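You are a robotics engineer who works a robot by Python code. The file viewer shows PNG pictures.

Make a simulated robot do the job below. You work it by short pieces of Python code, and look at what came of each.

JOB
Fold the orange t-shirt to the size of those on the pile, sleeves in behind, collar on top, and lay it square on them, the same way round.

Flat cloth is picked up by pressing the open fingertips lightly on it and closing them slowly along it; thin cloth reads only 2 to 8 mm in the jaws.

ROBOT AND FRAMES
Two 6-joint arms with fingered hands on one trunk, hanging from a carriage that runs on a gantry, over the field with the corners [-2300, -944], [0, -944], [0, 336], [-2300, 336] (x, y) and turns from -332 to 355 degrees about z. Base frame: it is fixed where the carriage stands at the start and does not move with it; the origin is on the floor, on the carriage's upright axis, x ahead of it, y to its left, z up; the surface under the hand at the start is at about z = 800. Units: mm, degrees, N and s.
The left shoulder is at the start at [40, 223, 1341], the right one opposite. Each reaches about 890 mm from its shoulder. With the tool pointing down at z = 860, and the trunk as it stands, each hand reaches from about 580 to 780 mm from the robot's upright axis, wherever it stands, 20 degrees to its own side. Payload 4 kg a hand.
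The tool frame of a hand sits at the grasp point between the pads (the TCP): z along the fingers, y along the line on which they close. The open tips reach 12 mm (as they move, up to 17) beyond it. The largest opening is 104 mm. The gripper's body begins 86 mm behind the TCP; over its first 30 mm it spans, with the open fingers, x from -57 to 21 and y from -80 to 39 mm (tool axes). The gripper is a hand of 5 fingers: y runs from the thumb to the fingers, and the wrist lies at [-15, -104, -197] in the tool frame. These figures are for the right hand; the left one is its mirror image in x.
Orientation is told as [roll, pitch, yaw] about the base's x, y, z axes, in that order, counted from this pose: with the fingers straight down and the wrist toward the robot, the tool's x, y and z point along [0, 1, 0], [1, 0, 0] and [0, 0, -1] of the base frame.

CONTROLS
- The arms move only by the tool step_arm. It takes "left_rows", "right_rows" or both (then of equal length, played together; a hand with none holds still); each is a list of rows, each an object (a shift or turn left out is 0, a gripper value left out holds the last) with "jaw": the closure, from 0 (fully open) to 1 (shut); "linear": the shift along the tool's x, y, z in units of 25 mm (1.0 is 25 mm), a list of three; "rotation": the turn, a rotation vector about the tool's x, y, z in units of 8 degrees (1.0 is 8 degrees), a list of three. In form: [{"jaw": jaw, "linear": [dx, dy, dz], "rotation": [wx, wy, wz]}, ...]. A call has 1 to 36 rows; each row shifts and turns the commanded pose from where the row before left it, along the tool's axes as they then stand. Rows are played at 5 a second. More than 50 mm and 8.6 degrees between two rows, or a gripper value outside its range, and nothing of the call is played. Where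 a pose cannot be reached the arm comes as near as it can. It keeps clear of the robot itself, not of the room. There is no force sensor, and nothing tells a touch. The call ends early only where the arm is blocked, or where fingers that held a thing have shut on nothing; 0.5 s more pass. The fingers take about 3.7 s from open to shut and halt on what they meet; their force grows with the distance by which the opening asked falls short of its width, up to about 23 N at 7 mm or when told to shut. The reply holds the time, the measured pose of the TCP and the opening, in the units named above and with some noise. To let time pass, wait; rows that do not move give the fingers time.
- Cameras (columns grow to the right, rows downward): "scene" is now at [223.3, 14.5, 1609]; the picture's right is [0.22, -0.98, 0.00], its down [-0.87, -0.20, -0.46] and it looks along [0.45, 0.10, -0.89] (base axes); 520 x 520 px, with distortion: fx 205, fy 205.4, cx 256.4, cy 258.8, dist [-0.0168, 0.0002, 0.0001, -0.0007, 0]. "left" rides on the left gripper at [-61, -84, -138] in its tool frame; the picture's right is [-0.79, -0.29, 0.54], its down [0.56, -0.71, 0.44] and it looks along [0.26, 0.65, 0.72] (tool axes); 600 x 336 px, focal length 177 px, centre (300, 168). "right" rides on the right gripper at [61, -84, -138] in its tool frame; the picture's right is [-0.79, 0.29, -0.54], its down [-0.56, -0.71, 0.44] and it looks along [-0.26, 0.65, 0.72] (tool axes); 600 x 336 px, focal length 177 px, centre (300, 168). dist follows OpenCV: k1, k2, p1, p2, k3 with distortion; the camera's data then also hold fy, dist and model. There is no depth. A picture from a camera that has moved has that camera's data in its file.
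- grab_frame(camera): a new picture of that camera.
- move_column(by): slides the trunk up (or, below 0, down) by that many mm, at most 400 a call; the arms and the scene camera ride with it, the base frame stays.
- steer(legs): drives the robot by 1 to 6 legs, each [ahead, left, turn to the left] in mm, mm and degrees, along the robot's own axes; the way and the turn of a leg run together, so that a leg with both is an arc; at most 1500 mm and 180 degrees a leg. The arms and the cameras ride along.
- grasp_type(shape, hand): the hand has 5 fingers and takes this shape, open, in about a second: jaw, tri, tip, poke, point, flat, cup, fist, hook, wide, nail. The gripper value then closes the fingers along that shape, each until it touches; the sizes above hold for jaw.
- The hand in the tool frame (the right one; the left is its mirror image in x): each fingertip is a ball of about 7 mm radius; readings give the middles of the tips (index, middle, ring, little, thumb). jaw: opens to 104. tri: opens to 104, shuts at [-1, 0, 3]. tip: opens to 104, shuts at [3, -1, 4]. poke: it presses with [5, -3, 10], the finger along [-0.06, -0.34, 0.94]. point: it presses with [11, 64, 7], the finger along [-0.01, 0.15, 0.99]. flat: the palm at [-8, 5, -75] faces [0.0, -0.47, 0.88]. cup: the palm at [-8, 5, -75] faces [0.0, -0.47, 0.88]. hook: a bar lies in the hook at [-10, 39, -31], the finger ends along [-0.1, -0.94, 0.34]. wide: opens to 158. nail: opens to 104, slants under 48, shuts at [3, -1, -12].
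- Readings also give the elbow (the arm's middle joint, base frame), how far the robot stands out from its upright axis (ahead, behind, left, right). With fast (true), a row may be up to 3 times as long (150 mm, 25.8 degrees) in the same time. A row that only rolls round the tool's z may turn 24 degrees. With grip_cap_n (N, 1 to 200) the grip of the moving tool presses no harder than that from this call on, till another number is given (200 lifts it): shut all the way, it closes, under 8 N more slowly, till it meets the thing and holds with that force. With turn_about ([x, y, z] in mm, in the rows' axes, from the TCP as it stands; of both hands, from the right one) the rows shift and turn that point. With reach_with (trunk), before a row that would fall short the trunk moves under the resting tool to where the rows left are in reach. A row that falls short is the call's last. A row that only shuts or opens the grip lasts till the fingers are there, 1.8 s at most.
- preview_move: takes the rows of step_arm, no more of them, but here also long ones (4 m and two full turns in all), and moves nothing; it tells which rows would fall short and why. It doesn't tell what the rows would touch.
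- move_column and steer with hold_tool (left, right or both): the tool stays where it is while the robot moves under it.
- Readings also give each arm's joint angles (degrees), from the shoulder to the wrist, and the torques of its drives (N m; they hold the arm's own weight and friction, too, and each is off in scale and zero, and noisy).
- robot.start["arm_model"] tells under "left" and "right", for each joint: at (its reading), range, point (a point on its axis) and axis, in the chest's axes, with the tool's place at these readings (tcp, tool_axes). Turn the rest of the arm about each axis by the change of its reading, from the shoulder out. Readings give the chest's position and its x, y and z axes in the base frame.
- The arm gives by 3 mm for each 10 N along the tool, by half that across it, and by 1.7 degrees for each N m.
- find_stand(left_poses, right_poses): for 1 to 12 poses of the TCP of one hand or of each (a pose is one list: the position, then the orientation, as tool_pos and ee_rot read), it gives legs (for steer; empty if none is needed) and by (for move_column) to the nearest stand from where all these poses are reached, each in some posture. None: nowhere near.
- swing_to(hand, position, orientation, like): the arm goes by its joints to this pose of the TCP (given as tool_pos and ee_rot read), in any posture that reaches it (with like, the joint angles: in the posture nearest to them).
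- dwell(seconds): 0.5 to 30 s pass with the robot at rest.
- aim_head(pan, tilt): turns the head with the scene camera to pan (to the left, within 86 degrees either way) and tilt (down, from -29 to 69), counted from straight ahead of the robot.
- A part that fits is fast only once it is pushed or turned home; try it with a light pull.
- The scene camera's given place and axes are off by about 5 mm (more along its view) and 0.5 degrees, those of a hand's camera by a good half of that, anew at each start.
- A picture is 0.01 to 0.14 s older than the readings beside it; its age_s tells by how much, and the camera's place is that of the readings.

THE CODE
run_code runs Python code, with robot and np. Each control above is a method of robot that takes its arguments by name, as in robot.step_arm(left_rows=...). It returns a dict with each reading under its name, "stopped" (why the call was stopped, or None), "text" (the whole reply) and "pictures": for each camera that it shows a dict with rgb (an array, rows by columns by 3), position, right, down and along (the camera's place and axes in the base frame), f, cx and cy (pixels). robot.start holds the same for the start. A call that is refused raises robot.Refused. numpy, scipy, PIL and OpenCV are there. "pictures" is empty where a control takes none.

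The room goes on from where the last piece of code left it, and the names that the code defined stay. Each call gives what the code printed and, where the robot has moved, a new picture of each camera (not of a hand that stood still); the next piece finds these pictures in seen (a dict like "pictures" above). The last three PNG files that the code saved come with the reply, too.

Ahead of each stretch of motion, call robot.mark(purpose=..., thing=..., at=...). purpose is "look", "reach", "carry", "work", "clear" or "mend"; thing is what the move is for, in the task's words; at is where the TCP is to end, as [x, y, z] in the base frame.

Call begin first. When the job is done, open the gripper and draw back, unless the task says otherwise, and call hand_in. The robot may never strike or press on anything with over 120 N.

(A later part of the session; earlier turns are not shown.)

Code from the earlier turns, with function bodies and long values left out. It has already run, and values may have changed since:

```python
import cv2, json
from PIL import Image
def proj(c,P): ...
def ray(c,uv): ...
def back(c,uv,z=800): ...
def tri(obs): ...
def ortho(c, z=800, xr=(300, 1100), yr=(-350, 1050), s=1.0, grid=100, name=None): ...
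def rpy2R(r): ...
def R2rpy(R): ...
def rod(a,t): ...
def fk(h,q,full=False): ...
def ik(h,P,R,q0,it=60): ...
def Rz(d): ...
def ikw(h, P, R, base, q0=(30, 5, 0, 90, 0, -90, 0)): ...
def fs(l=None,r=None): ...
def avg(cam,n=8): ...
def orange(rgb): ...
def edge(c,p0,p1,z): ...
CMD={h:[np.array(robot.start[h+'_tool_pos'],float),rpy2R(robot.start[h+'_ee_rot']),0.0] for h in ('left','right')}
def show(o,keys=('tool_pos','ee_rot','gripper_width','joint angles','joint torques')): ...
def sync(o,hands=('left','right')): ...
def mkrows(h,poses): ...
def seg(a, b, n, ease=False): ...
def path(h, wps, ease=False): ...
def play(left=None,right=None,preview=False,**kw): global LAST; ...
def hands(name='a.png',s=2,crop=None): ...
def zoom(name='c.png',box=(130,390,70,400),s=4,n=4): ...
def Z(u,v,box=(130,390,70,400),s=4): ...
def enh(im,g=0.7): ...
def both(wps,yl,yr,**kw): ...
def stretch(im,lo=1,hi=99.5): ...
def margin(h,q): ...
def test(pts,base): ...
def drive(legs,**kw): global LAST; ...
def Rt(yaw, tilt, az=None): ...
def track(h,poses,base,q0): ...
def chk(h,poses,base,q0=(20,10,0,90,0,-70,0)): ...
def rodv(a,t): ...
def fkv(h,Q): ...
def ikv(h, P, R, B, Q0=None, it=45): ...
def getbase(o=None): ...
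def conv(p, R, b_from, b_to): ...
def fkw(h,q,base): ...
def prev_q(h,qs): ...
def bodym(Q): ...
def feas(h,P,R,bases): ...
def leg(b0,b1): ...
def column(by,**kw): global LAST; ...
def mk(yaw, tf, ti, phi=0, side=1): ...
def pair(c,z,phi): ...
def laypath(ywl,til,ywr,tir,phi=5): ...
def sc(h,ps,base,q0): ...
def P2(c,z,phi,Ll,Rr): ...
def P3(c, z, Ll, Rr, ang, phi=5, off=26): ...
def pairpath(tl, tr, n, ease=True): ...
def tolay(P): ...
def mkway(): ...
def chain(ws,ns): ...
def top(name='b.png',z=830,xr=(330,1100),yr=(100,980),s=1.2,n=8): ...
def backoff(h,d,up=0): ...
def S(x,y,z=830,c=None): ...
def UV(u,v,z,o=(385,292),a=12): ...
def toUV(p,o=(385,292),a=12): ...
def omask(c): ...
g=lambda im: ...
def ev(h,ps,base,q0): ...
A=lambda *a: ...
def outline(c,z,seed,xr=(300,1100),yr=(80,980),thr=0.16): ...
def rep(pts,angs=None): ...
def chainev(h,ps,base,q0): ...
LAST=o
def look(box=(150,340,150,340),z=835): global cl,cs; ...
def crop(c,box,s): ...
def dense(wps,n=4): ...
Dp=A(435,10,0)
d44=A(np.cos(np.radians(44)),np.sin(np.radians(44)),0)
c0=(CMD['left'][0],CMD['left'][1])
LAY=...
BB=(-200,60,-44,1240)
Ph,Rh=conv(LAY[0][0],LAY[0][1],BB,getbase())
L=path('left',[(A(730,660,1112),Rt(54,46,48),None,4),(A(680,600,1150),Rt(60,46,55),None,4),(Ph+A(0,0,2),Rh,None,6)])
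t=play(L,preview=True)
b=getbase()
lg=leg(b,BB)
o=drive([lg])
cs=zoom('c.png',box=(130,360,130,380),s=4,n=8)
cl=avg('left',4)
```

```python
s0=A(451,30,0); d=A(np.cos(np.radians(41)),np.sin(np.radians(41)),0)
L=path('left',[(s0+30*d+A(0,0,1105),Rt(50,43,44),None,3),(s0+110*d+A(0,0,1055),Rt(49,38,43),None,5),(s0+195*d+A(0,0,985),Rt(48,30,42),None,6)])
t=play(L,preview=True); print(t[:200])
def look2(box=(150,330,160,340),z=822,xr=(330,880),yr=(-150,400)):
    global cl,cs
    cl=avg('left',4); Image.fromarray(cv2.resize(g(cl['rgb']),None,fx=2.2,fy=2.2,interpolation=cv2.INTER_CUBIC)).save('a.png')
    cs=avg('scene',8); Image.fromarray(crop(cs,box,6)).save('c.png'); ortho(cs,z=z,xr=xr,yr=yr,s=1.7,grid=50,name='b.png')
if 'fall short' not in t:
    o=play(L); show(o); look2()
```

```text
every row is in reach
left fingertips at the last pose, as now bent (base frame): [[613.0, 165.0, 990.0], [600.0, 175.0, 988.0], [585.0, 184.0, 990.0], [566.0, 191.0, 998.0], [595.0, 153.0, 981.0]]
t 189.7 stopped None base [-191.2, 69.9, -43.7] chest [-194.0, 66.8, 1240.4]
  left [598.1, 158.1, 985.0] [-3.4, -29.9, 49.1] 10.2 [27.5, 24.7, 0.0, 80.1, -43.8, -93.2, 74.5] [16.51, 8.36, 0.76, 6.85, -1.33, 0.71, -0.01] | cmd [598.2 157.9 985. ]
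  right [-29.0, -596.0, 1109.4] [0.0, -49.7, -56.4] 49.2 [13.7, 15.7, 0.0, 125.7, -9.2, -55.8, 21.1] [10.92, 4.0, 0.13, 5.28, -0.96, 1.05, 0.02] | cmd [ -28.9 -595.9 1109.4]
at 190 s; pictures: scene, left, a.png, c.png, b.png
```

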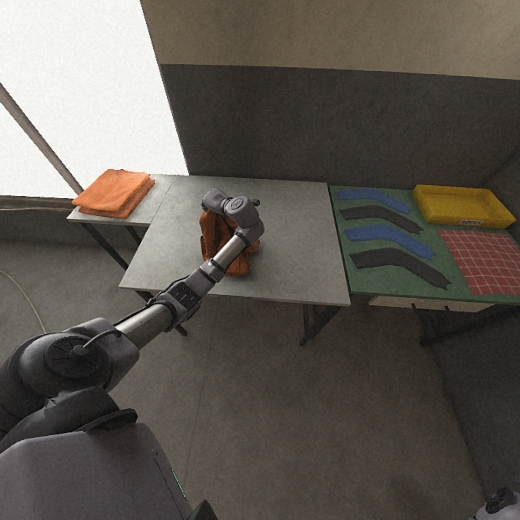

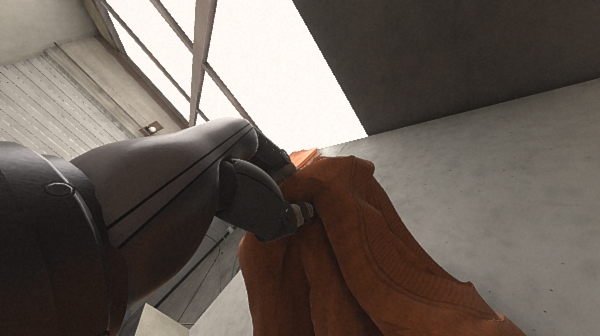

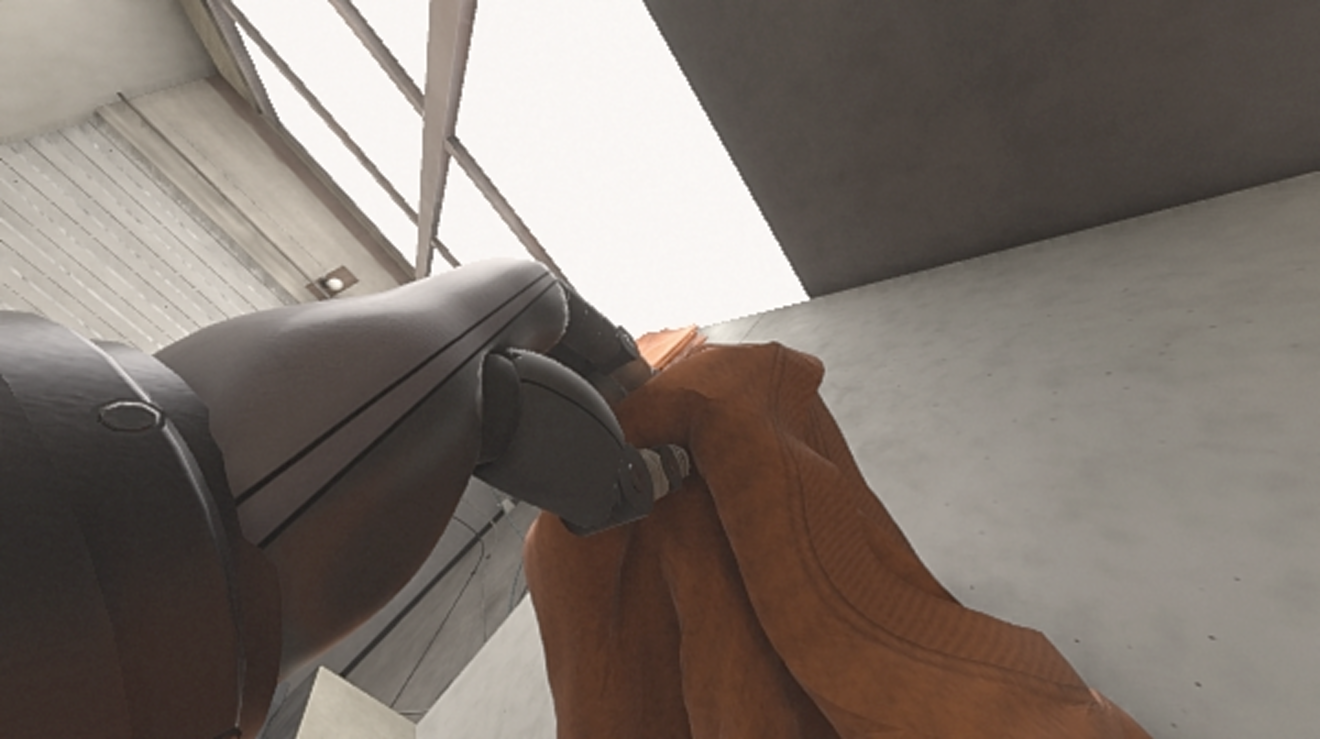

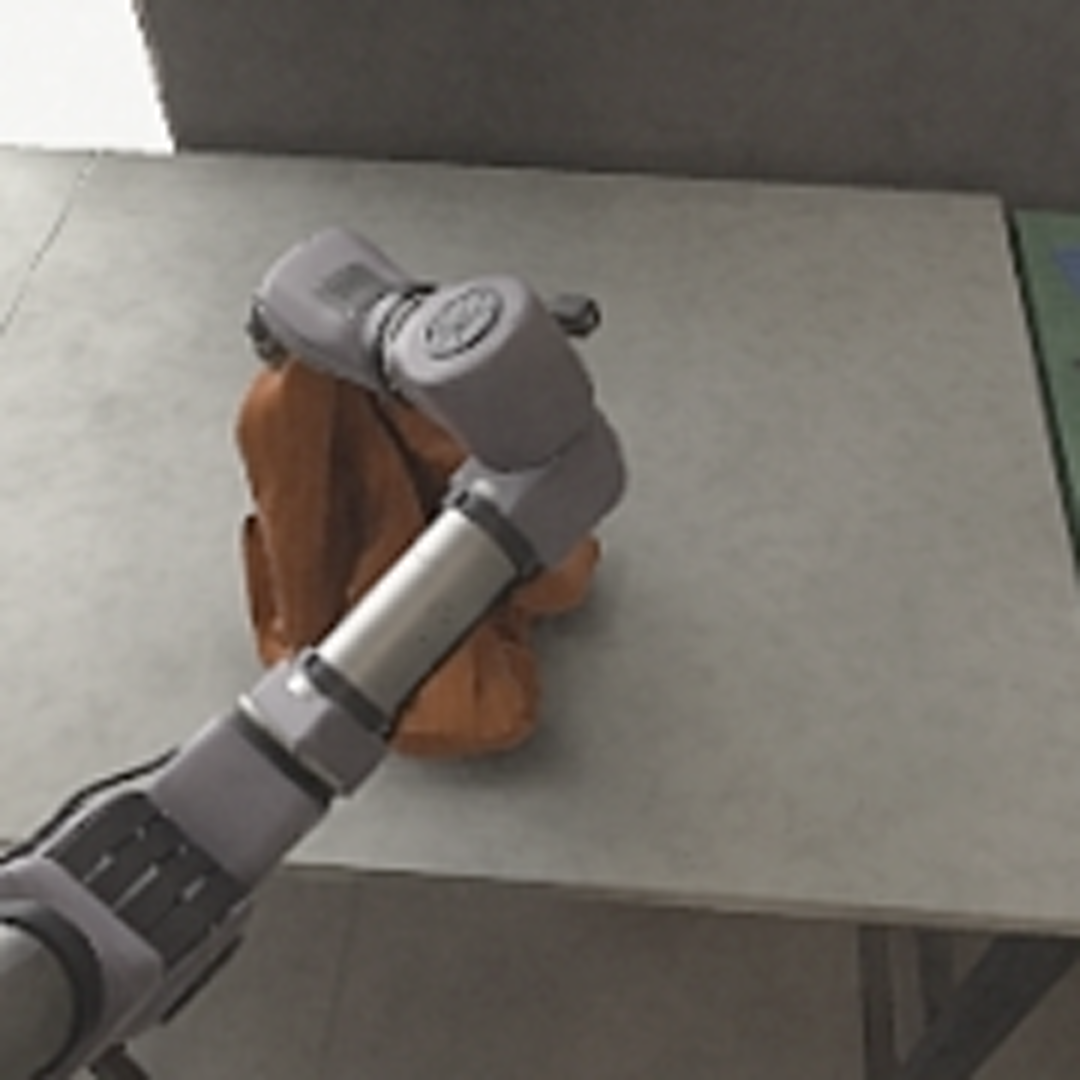

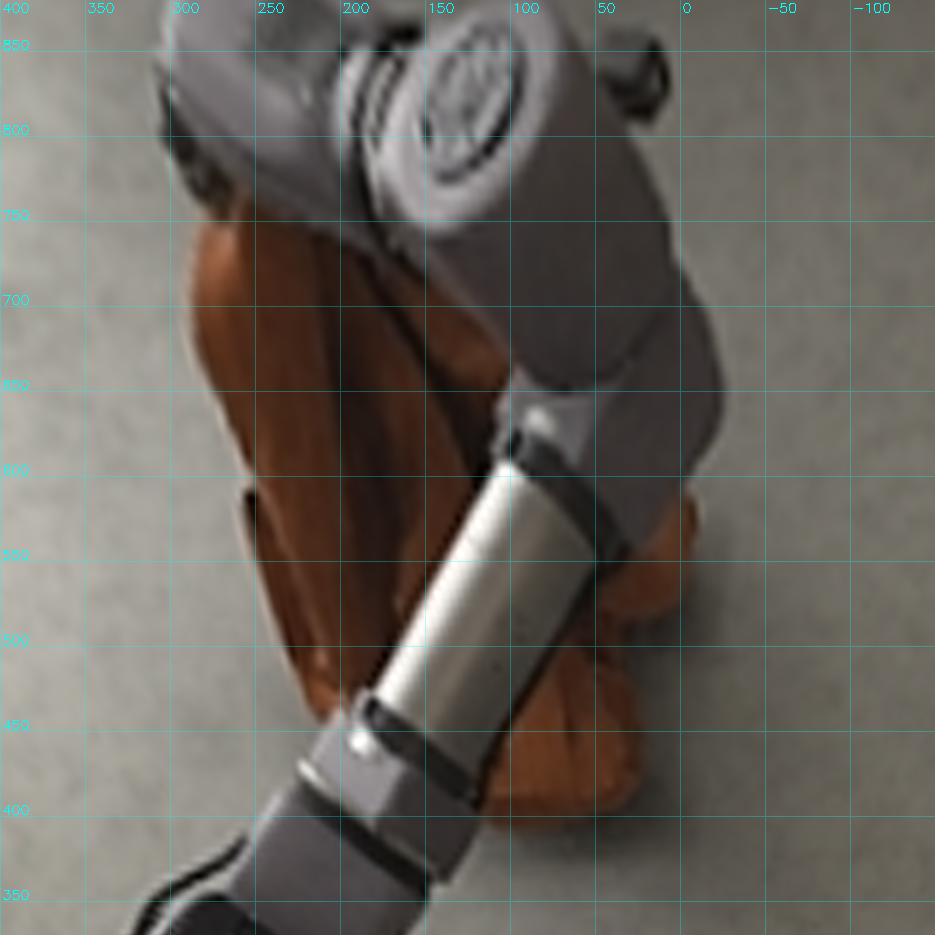

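```python
q=LAST['left_joint angles']; b0=getbase(); c0=(CMD['left'][0],CMD['left'][1])
for PL,RL in ((A(630,175,990),Rt(5,30,10)),(A(630,180,990),Rt(0,30,5)),(A(640,190,990),Rt(10,30,10))):
    m,Q,E=chainev('left',dense([c0,(PL,RL)],4),b0,q); 
    for b1 in ((-110,-40,0,1240),(-110,-60,-5,1240),(-120,-20,-8,1240)):
        qq=Q[-1]; ok=[]
        for t in np.linspace(0.1,1,10):
            bb=tuple(np.array(b0)*(1-t)+np.array(b1)*t); mm,QQ,_=ev('left',[(PL,RL)],bb,qq); qq=QQ[0]; ok.append(mm[0])
        mr,Qr,_=ev('right',[(A(580,0,815),Rt(y_,0)) for y_ in (-20,0,20,40,60)],b1,[40,-5,0,70,0,-70,0])
        print(PL,m.round(0),b1,np.round(ok),qq.round(0),'R',mr.round(0))
```

```text
[630. 175. 990.] [28. 34. 41. 46.] (-110, -40, 0, 1240) [47. 44. 38. 32. 28. 23. 19. 15. 11.  7.] [ 37. -11.   0.  80. -20. -51.   7.] R [-99. -83. -47.  -0. -16.]
[630. 175. 990.] [28. 34. 41. 46.] (-110, -60, -5, 1240) [47. 47. 42. 37. 32. 28. 25. 21. 18. 15.] [ 33.  -2.   0.  87. -15. -54.  10.] R [-215. -153. -120.  -80.  -63.]
[630. 175. 990.] [28. 34. 41. 46.] (-120, -20, -8, 1240) [47. 47. 41. 36. 32. 28. 24. 20. 17. 13.] [ 33.  -3.   0.  86. -20. -54.  13.] R [-192. -134. -107.  -71.  -58.]
[630. 180. 990.] [29. 36. 44. 44.] (-110, -40, 0, 1240) [45. 47. 42. 36. 30. 26. 21. 17. 13.  9.] [ 36.  -8.   0.  82. -11. -52.   1.] R [-99. -83. -47.  -0. -16.]
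[630. 180. 990.] [29. 36. 44. 44.] (-110, -60, -5, 1240) [45. 46. 46. 40. 36. 31. 28. 24. 21. 18.] [ 33.   1.   0.  88.  -6. -55.   4.] R [-215. -153. -120.  -80.  -63.]
[630. 180. 990.] [29. 36. 44. 44.] (-120, -20, -8, 1240) [45. 46. 45. 40. 35. 31. 27. 23. 19. 16.] [ 33.  -0.   0.  88. -11. -55.   8.] R [-192. -134. -107.  -71.  -58.]
[640. 190. 990.] [28. 34. 41. 48.] (-110, -40, 0, 1240) [50. 45. 39. 34. 29. 25. 20. 16. 12.  9.] [ 38.  -9.   0.  77. -23. -49.  15.] R [-99. -83. -47.  -0. -16.]
[640. 190. 990.] [28. 34. 41. 48.] (-110, -60, -5, 1240) [49. 48. 43. 38. 34. 30. 26. 23. 20. 16.] [ 35.  -0.   0.  83. -18. -53.  17.] R [-215. -153. -120.  -80.  -63.]
[640. 190. 990.] [28. 34. 41. 48.] (-120, -20, -8, 1240) [49. 48. 43. 38. 33. 29. 26. 22. 19. 15.] [ 35.  -2.   0.  83. -23. -53.  20.] R [-192. -134. -107.  -71.  -58.]
at 190 s; pictures: none, as the robot has not moved
```

```python
for PL,RL in ((A(630,185,980),Rt(-5,28,-5)),(A(630,185,980),Rt(0,28,-20)),(A(630,185,980),Rt(5,30,-30))):
    m,Q,E=chainev('left',dense([c0,(PL,RL)],4),b0,q); 
    for b1 in ((-90,10,0,1240),(-90,40,0,1240),(-60,40,0,1240),(-90,0,4,1240)):
        qq=Q[-1]; ok=[]
        for t in np.linspace(0.1,1,10):
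            bb=tuple(np.array(b0)*(1-t)+np.array(b1)*t); mm,QQ,_=ev('left',[(PL,RL)],bb,qq); qq=QQ[0]; ok.append(mm[0])
        mr,Qr,_=ev('right',[(A(580,10,815),Rt(y_,0)) for y_ in (-20,0,20,40,60,80)],b1,[30,-5,0,70,0,-70,0])
        print(R2rpy(RL).round(0),m.round(0),b1,np.round(ok),qq.round(0),'R',mr.round(0))
```

```text
[ -0. -28.  -5.] [29. 37. 45. 45.] (-90, 10, 0, 1240) [45. 46. 44. 37. 30. 25. 19. 14. 10.  5.] [ 34. -12.   0.  87.  -7. -56.  -4.] R [-88. -66. -25.  -1.   5. -18.]
[ -0. -28.  -5.] [29. 37. 45. 45.] (-90, 40, 0, 1240) [45. 46. 42. 35. 28. 22. 17. 11.  6.  1.] [ 34. -16.   0.  85. -11. -55.  -4.] R [-58. -33.  -4.   1.   7. -12.]
[ -0. -28.  -5.] [29. 37. 45. 45.] (-60, 40, 0, 1240) [44. 44. 42. 34. 27. 21. 15.  9.  3. -3.] [ 30. -18.   0.  93. -12. -58.  -6.] R [-89. -63. -18.  -3.   3.   8.]
[ -0. -28.  -5.] [29. 37. 45. 45.] (-90, 0, 4, 1240) [45. 46. 42. 35. 28. 23. 17. 12.  7.  2.] [ 36. -15.   0.  83.  -6. -54.  -7.] R [-55. -33.  -5.   0.   6.  11.]
[-10. -26.   2.] [29. 37. 44. 46.] (-90, 10, 0, 1240) [45. 45. 46. 39. 32. 27. 21. 16. 11.  7.] [ 34. -10.   0.  87.  -3. -58.   4.] R [-88. -66. -25.  -1.   5. -18.]
[-10. -26.   2.] [29. 37. 44. 46.] (-90, 40, 0, 1240) [45. 45. 44. 37. 30. 24. 18. 13.  8.  3.] [ 34. -14.   0.  86.  -8. -56.   5.] R [-58. -33.  -4.   1.   7. -12.]
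[-10. -26.   2.] [29. 37. 44. 46.] (-60, 40, 0, 1240) [44. 44. 44. 37. 29. 23. 17. 11.  5. -1.] [ 30. -16.   0.  93.  -8. -60.   3.] R [-89. -63. -18.  -3.   3.   8.]
[-10. -26.   2.] [29. 37. 44. 46.] (-90, 0, 4, 1240) [45. 46. 44. 37. 30. 25. 19. 14.  9.  4.] [ 37. -13.   0.  83.  -3. -56.   1.] R [-55. -33.  -5.   0.   6.  11.]
[-18. -24.   9.] [28. 36. 43. -9.] (-90, 10, 0, 1240) [45. 45. 46. 40. 33. 28. 22. 17. 12.  8.] [ 34.  -9.   0.  87.  -2. -58.  12.] R [-88. -66. -25.  -1.   5. -18.]
[-18. -24.   9.] [28. 36. 43. -9.] (-90, 40, 0, 1240) [45. 45. 45. 38. 31. 25. 19. 14.  8.  3.] [ 34. -13.   0.  86.  -6. -57.  12.] R [-58. -33.  -4.   1.   7. -12.]
[-18. -24.   9.] [28. 36. 43. -9.] (-60, 40, 0, 1240) [44. 44. 44. 38. 30. 24. 17. 12.  6.  0.] [ 30. -15.   0.  94.  -7. -60.  11.] R [-89. -63. -18.  -3.   3.   8.]
[-18. -24.   9.] [28. 36. 43. -9.] (-90, 0, 4, 1240) [45. 46. 45. 38. 31. 25. 20. 15. 10.  5.] [ 37. -12.   0.  83.  -1. -57.   9.] R [-55. -33.  -5.   0.   6.  11.]
at 190 s; pictures: none, as the robot has not moved
```

```python
robot.mark(purpose='mend',thing='folded orange t-shirt, right collar corner',at=[590,-60,930])
L=path('left',[(A(622,205,955),Rt(-6,25,-12),None,8)])
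t=play(L,preview=True); print(t[:100])
if 'fall short' not in t:
    o=play(L); show(o)
    b=getbase(); lg=leg(b,(-90,25,0,b[3])); print(lg)
    o=drive([lg],hold_tool='left'); show(o); print(getbase())
    LAST=robot.aim_head(pan=5,tilt=60)
    look2(box=(150,350,160,360))
```

```text
left hand would fall short: row 8 (row 8: the arm can't take that pose from this posture; short by 4
at 190 s; pictures: scene
```

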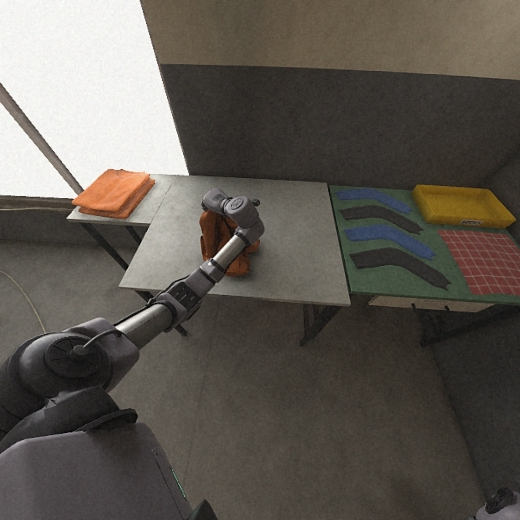

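```python
PL,RL=A(618,195,965),Rt(6,26,-2)
m,Q,E=chainev('left',dense([c0,(PL,RL)],4),b0,q); qq=Q[-1]; ok=[]; b1=(-90,20,-1,1240)
for t in np.linspace(0.1,1,10):
    bb=tuple(np.array(b0)*(1-t)+np.array(b1)*t); mm,QQ,_=ev('left',[(PL,RL)],bb,qq); qq=QQ[0]; ok.append(mm[0])
print(m.round(0),np.round(ok))
L=path('left',[(PL,RL,None,7)])
t=play(L,preview=True); print(t[:100])
if 'fall short' not in t and min(ok)>1:
    o=play(L); show(o)
    b=getbase(); lg=leg(b,b1); print(lg)
    o=drive([lg],hold_tool='left'); show(o); print(getbase())
    LAST=robot.aim_head(pan=5,tilt=60)
    look2(box=(150,350,160,360))
```

```text
[27. 34. 43. 44.] [44. 45. 41. 34. 27. 22. 16. 11.  6.  2.]
every row is in reach
left fingertips at the last pose, as now bent (base frame): [[633.0, 190.0, 96
t 193.5 stopped None base [-191.2, 69.9, -43.7] chest [-193.9, 67.1, 1240.4]
  left [617.8, 196.5, 965.8] [-3.9, -25.7, 6.9] 7.9 [-8.9, 62.4, 0.0, 100.5, 1.0, -58.7, 81.1] [9.16, 16.36, 0.93, 4.41, -1.22, 0.56, -0.1] | cmd [618. 195. 965.]
  right [-28.8, -595.7, 1109.2] [0.0, -49.7, -56.4] 49.2 [13.7, 15.7, 0.0, 125.7, -9.2, -55.8, 21.1] [10.77, 4.63, 0.13, 5.37, -0.94, 1.02, 0.03] | cmd [ -28.9 -595.9 1109.4]
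[116.69941379831835, -4.070363587797031, 42.77629831847505]
t 200.2 stopped None base [-90.4, 18.9, -0.4] chest [-88.6, 20.0, 1240.4]
  left [617.8, 203.9, 965.5] [-3.8, -25.8, 7.7] 7.9 [31.4, -13.9, 0.0, 86.7, -19.5, -55.5, 9.8] [18.19, -4.39, 0.44, 8.13, -0.78, 1.48, -0.1] | cmd [617.8 203.9 965.5]
  right [486.7, -348.2, 1109.3] [0.0, -49.7, -13.0] 49.2 [13.7, 15.7, 0.0, 125.7, -9.2, -55.8, 21.1] [10.4, 5.04, 0.12, 5.49, -0.85, 1.05, 0.06] | cmd [ 486.7 -348.2 1109.3]
(-88.6, 20.0, -0.372417322016841, 1240.4)
at 202 s; pictures: scene, right, left, a.png, c.png, b.png
```

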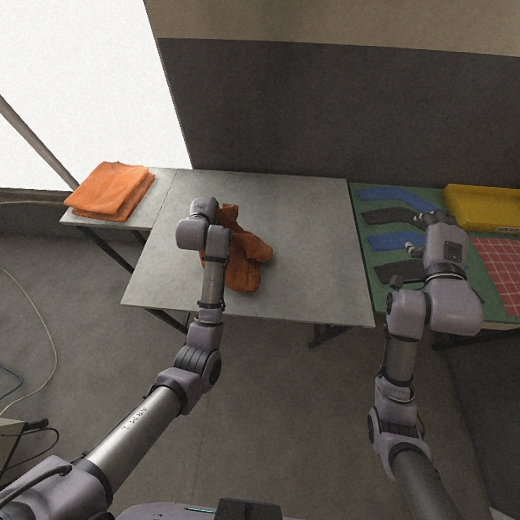

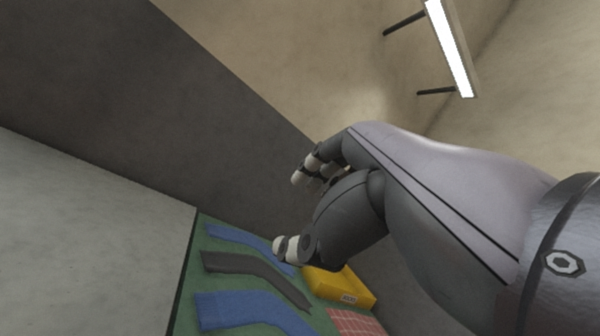

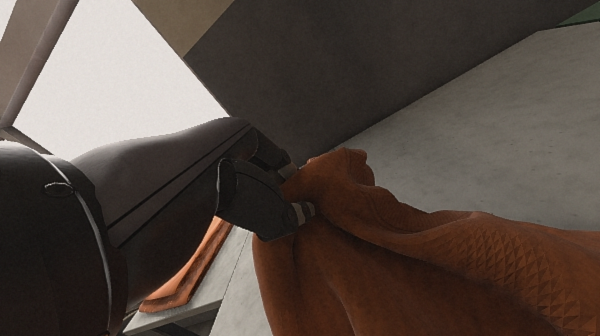

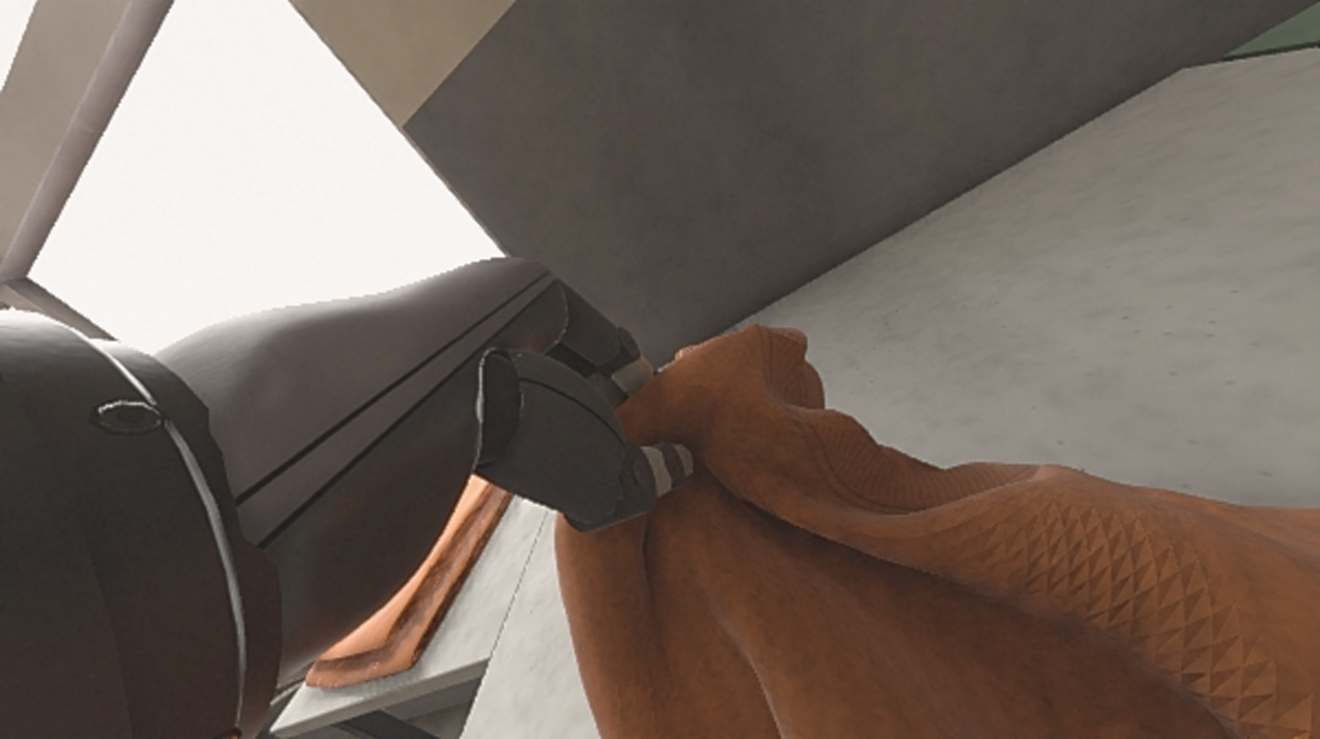

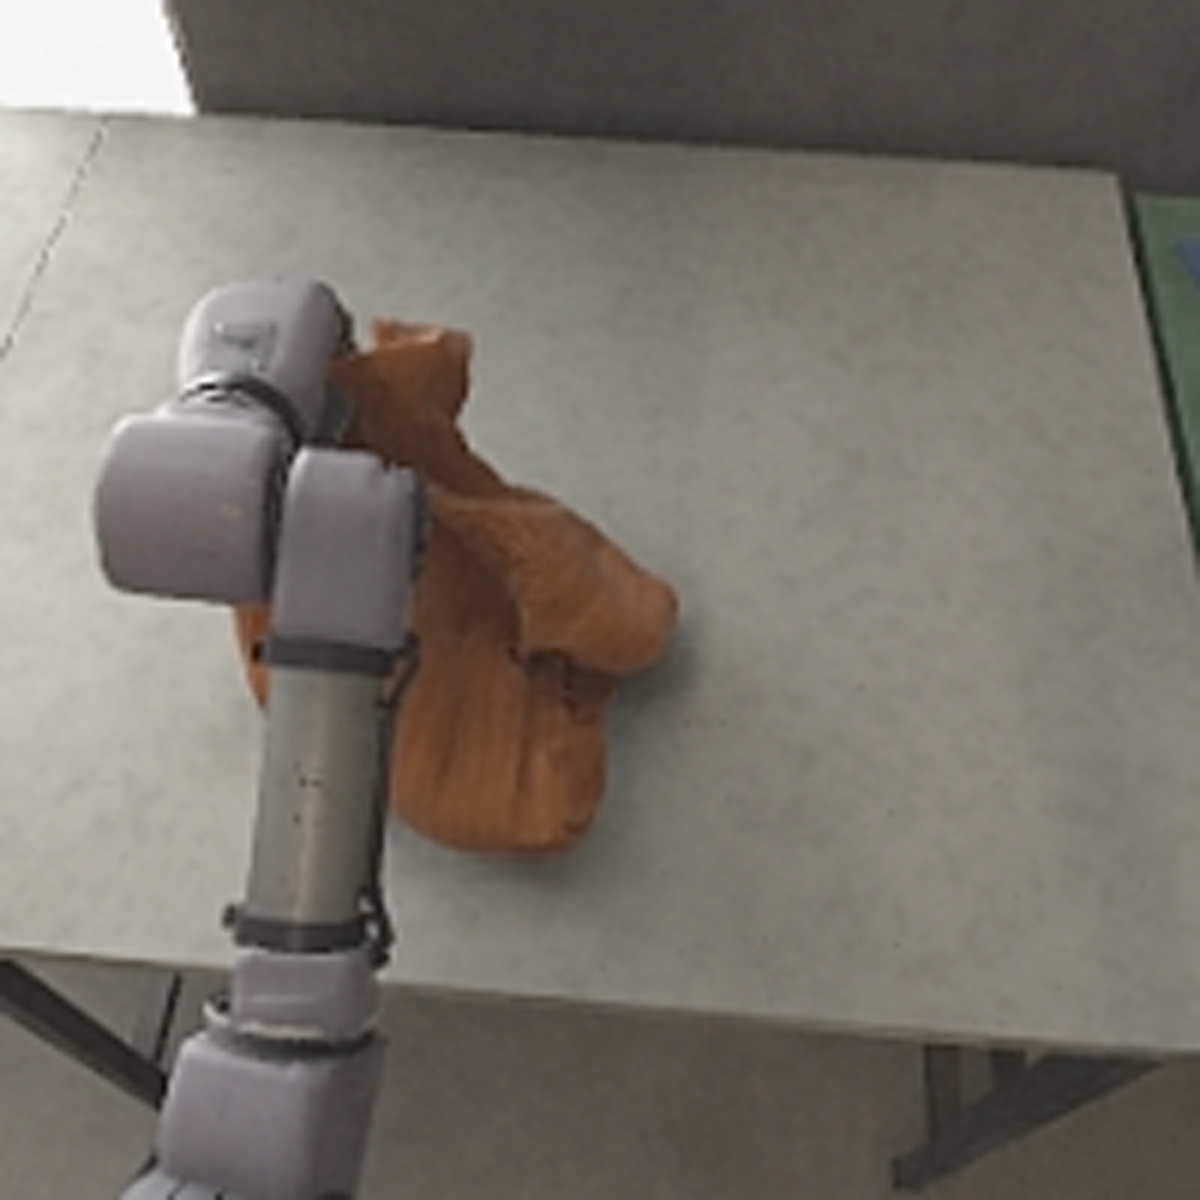

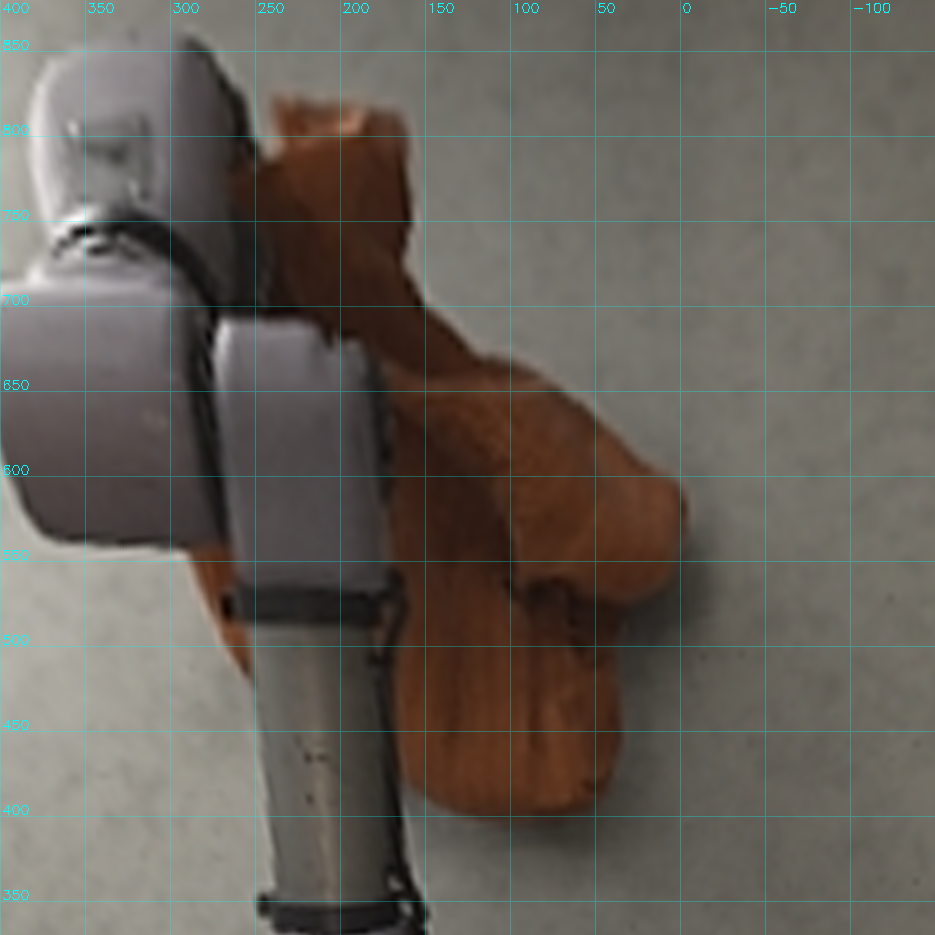

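```python
b=getbase(); qr=LAST['right_joint angles']; cR=(CMD['right'][0],CMD['right'][1])
for P_,R_ in ((A(700,-70,885),Rt(62,25,70)),(A(690,-70,885),Rt(55,25,60)),(A(680,-80,885),Rt(50,20,60)),(A(670,-80,885),Rt(65,15,70))):
    m,Q,E=chainev('right',dense([cR,(P_,R_)],5),b,qr); print(m.round(0),Q[-1].round(0),(P_+R_@A(61,-84,-138)).round(0))
```

```text
[ 23.  22.  22.  24. -50.] [ 63.  -0.   0.  29.  56. -66. -70.] [ 589. -164.  979.]
[ 22.  19.  19.  20. -24.] [ 72.  -1.   0.   9.  60. -54. -78.] [ 566. -148.  977.]
[ 22.  19.  18.  19. -12.] [ 71.  -2.   0.  12.  52. -53. -68.] [ 558. -142.  990.]
[ 24.  22.  22.  22. -33.] [ 75.  -2.   0.   7.  49. -63. -77.] [ 568. -161.  998.]
at 202 s; pictures: none, as the robot has not moved
```

```python
robot.mark(purpose='mend',thing='folded orange t-shirt, right collar corner',at=[655,-70,890])
R=path('right',[(A(655,-70,890),Rt(55,20,65),0.35,12)])
t=play(right=R,preview=True); print(t[:100])
if 'fall short' not in t:
    o=play(right=R); show(o)
    cr=avg('right',6); Image.fromarray(cv2.resize(np.clip((cr['rgb']/255.)**0.6*255,0,255).astype(np.uint8)[:,:400],None,fx=3.6,fy=3.6,interpolation=cv2.INTER_CUBIC)).save('a.png'); print(cr['position'])
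```

```text
every row is in reach
right fingertips at the last pose, as now bent (base frame): [[667.0, -39.0, 8
t 205.0 stopped None base [-90.4, 18.9, -0.4] chest [-88.2, 20.1, 1240.4]
  left [618.2, 204.0, 965.8] [-3.9, -25.8, 7.7] 7.9 [31.4, -13.9, 0.0, 86.7, -19.4, -55.5, 9.8] [18.41, -3.71, 0.54, 8.17, -0.7, 1.46, -0.11] | cmd [617.8 203.9 965.5]
  right [655.2, -69.9, 890.8] [3.7, -19.8, 54.4] 69.6 [62.7, -2.4, 0.0, 28.9, 50.1, -63.3, -64.3] [21.23, -0.55, 0.21, 7.3, 0.16, 0.28, 0.08] | cmd [655. -70. 890.]
[ 538.7 -143.2  994.4]
at 205 s; pictures: scene, right, a.png
```

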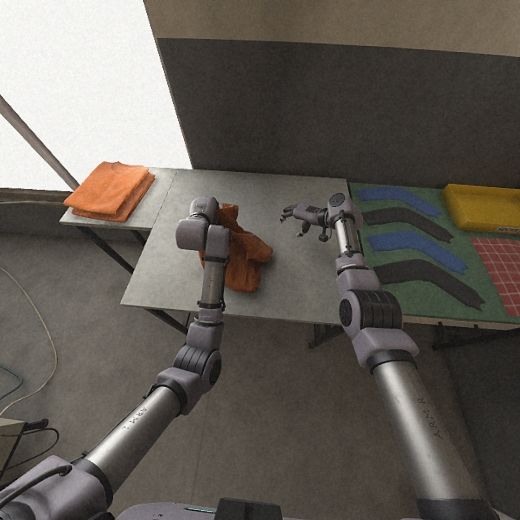

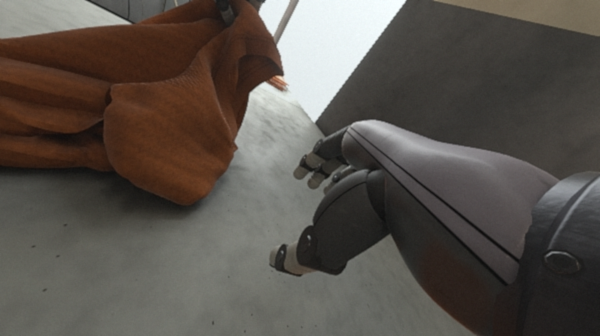

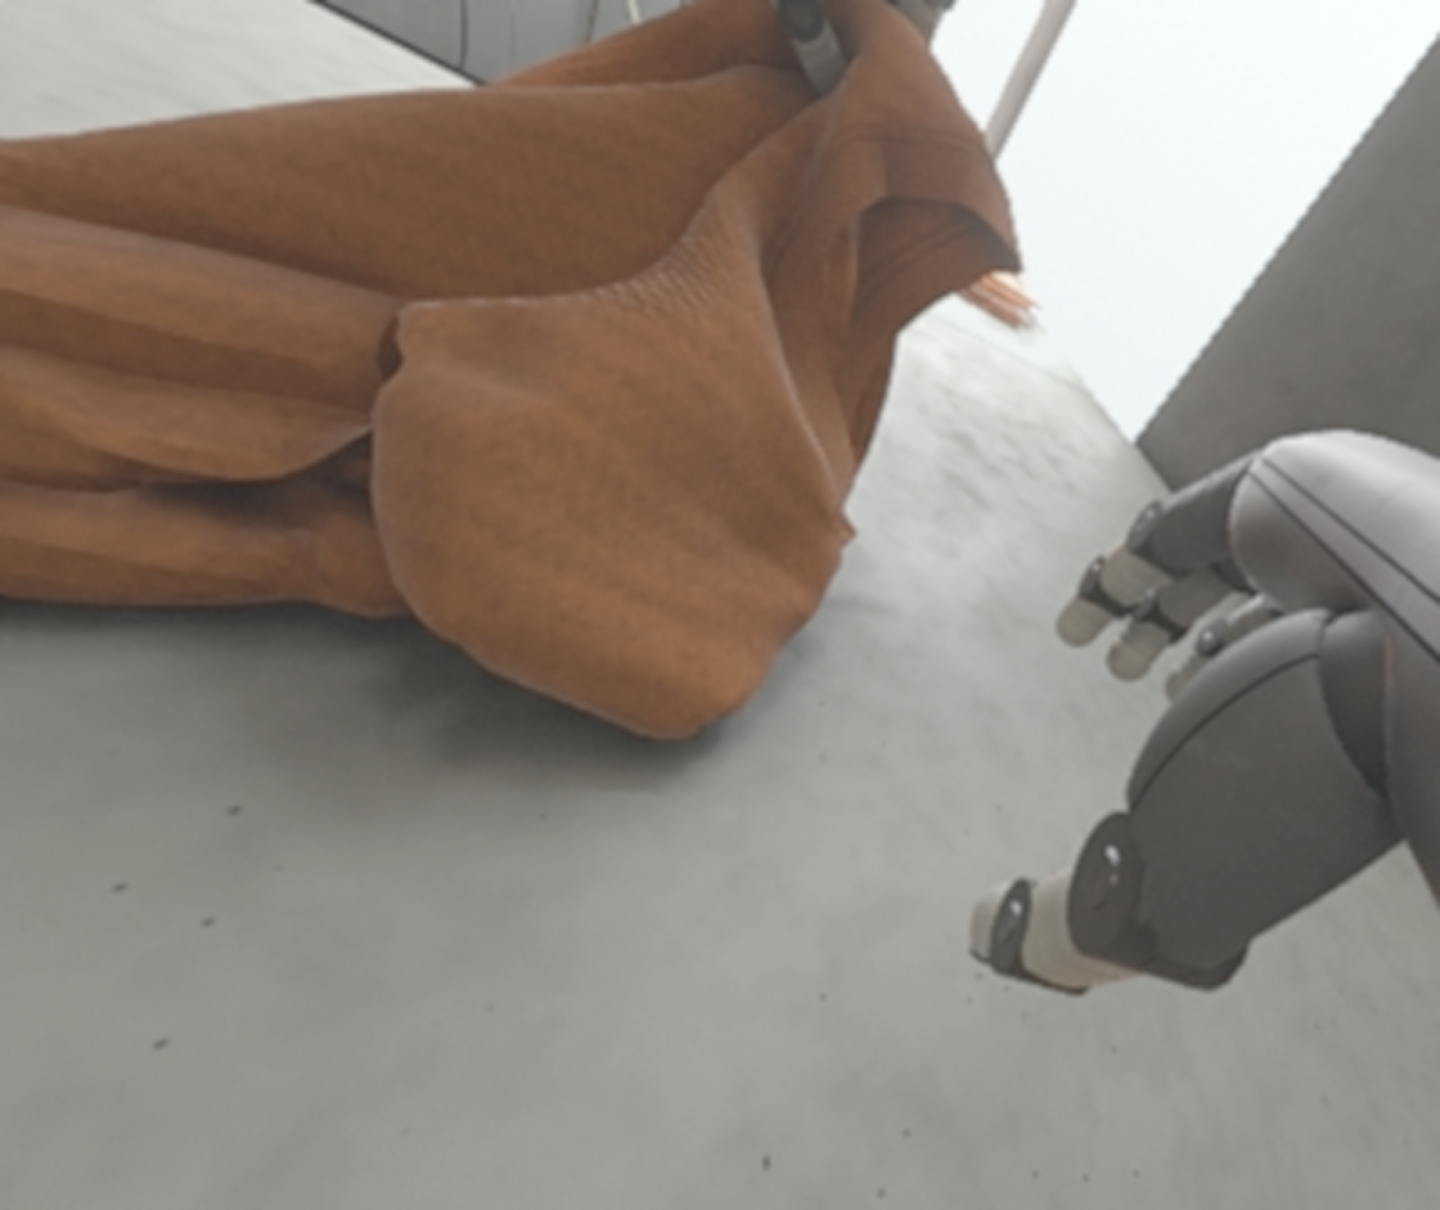

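```python
cs=avg('scene',12); cl=avg('left',4)
Image.fromarray(crop(cs,(195,300,195,290),11)).save('c.png')
for nm,uv in dict(corner=(187,205),c2=(205,196),c3=(216,180),peak=(237,148),kink=(111,87),rear=(104,135),rear2=(125,177),low=(100,170),low2=(0,166)).items():
    print(nm,[back(cr,uv,z).round(0) for z in (803,820,850,880)])
for nm,uv in dict(corner=(272.5,251),c2=(268,246),sh=(252,233),peak=(245,231),kink=(246.5,259),rear=(262,262),low=(261,266)).items():
    print(nm,[back(cs,uv,z).round(0) for z in (803,820,850,880)])
```

```text
corner [array([584., -10., 803.]), array([580., -22., 820.]), array([573., -43., 850.]), array([566., -64., 880.])]
c2 [array([604.,   3., 803.]), array([598., -10., 820.]), array([588., -33., 850.]), array([578., -56., 880.])]
c3 [array([620.,  31., 803.]), array([613.,  16., 820.]), array([600., -12., 850.]), array([587., -39., 880.])]
peak [array([666., 114., 803.]), array([655.,  91., 820.]), array([635.,  51., 850.]), array([615.,  10., 880.])]
kink [array([495., 191., 803.]), array([499., 162., 820.]), array([506., 109., 850.]), array([513.,  57., 880.])]
rear [array([506.,  84., 803.]), array([509.,  64., 820.]), array([514.,  28., 850.]), array([519.,  -7., 880.])]
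rear2 [array([531.,  24., 803.]), array([531.,   9., 820.]), array([533., -17., 850.]), array([534., -43., 880.])]
low [array([512.,  31., 803.]), array([515.,  15., 820.]), array([519., -12., 850.]), array([523., -39., 880.])]
low2 [array([461.,  26., 803.]), array([468.,  11., 820.]), array([480., -16., 850.]), array([493., -42., 880.])]
corner [array([590.,  -5., 803.]), array([579.,  -5., 820.]), array([560.,  -3., 850.]), array([541.,  -2., 880.])]
c2 [array([613.,  14., 803.]), array([601.,  15., 820.]), array([581.,  15., 850.]), array([561.,  15., 880.])]
sh [array([674.,  86., 803.]), array([661.,  85., 820.]), array([639.,  82., 850.]), array([616.,  80., 880.])]
peak [array([682., 118., 803.]), array([669., 115., 820.]), array([646., 112., 850.]), array([623., 108., 880.])]
kink [array([544.,  97., 803.]), array([534.,  95., 820.]), array([517.,  92., 850.]), array([500.,  89., 880.])]
rear [array([535.,  34., 803.]), array([526.,  34., 820.]), array([509.,  33., 850.]), array([492.,  33., 880.])]
low [array([517.,  37., 803.]), array([508.,  36., 820.]), array([492.,  36., 850.]), array([476.,  35., 880.])]
at 206 s; pictures: c.png
```

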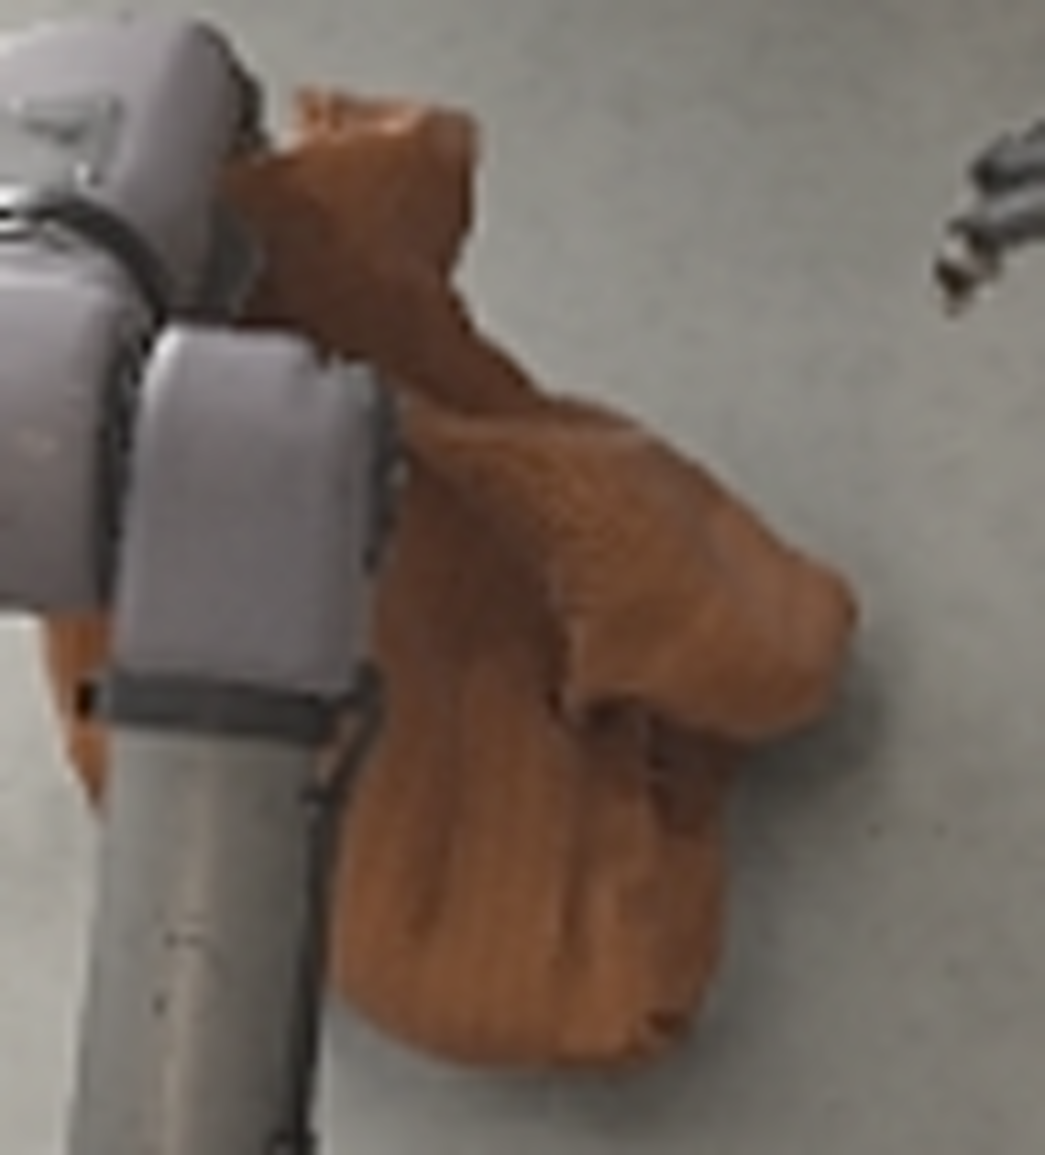

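```python
b=getbase(); qr=LAST['right_joint angles']; ql=LAST['left_joint angles']
for yw in (45,56,66,76):
    m,Q,E=chainev('right',[(A(606,42,900),Rt(yw,0)),(A(606,42,814),Rt(yw,0)),(A(620,10,900),Rt(yw-15,10,40)),(A(630,-10,965),Rt(yw-25,25,30))],b,qr); print(yw,m.round(0),Q[1].round(0))
m,Q,E=chainev('left',[(A(618,215,965),Rt(-10,25,-10)),(A(625,215,1050),Rt(-10,35,-10))],b,ql); print(m.round(0))
im=cv2.resize(np.clip((cr['rgb']/255.)**0.6*255,0,255).astype(np.uint8)[:,:400],None,fx=3.6,fy=3.6,interpolation=cv2.INTER_CUBIC).copy()
for tp in ([11,40,4],[-10,40,4],[-30,41,1],[0,-41,2]):
    p=A(606,42,814)+Rt(60,0)@np.array(tp); print(p.round(0))
    for dz in (0,20,40):
        uv=np.array(proj(cr,p+A(0,0,dz))).ravel()*3.6; cv2.circle(im,(int(uv[0]),int(uv[1])),6,(0,255,255),2)
Image.fromarray(im).save('a.png')
```

```text
45 [ 0.  3. -1. -4.] [ 57. -20.   0.  26.   9. -53. -35.]
56 [    3.   -10. -1101. -1145.] [ 69. -18.   0.   5.  22. -48. -51.]
66 [  5. -23.   5.   2.] [ 60. -17.   0.  25.  21. -63. -57.]
76 [  -15.   -40. -1220. -1238.] [ 70. -16.   0.   6.  28. -60. -70.]
[10. 11.]
[616.  82. 810.]
[635.  72. 810.]
[652.  63. 813.]
[586.   6. 812.]
at 206 s; pictures: a.png
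```

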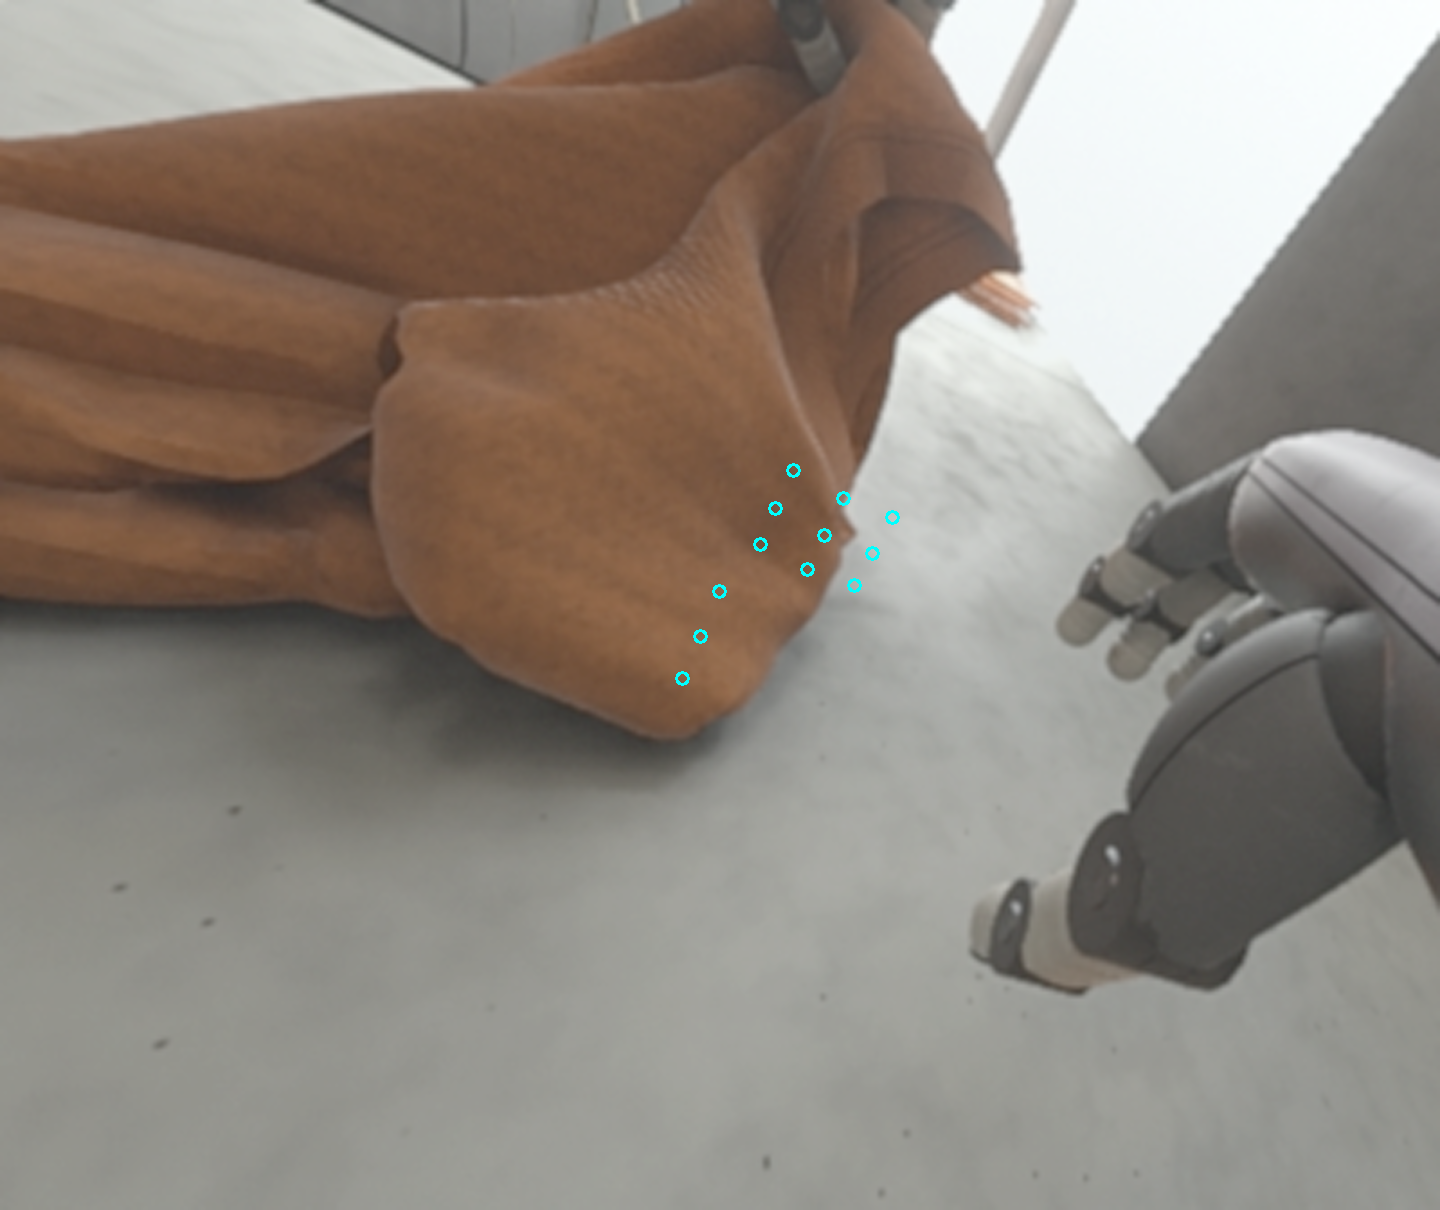

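```python
for bb in ((b[0],b[1],b[2],1180),(b[0],b[1],b[2],1140),(b[0],b[1],b[2],1100)):
    m,Q,E=chainev('right',[(CMD['right'][0],CMD['right'][1]),(A(600,43,900),Rt(58,0)),(A(600,43,814),Rt(58,0)),(A(620,5,900),Rt(48,10,40)),(A(630,-15,965),Rt(40,20,30)),(A(600,-15,1100),Rt(40,35,30)),(A(700,-15,825),Rt(45,15,20))],bb,qr); print(bb[3],m.round(0),Q[2].round(0),E[:,2].round(0))
    m,Q,E=chainev('left',[(CMD['left'][0],CMD['left'][1]),(A(618,215,965),Rt(-10,25,-10)),(A(625,215,1100),Rt(-10,40,-10)),(A(680,215,825),Rt(0,15,0))],bb,ql); print('   L',m.round(0),E[:,2].round(0))
```

```text
1180 [ 20.   2.   3.   4.   3.   2. -14.] [ 58. -20.   0.  37.  15. -69. -46.] [1033. 1046. 1035. 1001.  986.  992. 1072.]
   L [ 3. 11. 13. 13.] [930. 928. 956. 960.]
1140 [20.  2.  2.  5.  4.  3. -1.] [ 58. -21.   0.  43.  14. -76. -43.] [ 999. 1020.  996.  974.  964.  975. 1073.]
   L [ 4. 12. 15. 13.] [907. 905. 940. 927.]
1100 [20.  2.  2.  5.  5.  4. 10.] [ 60. -21.   0.  48.  14. -81. -41.] [ 971.  998.  965.  951.  944.  961. 1005.]
   L [ 5. 14. 17. 13.] [887. 885. 927. 897.]
at 206 s; pictures: none, as the robot has not moved
```

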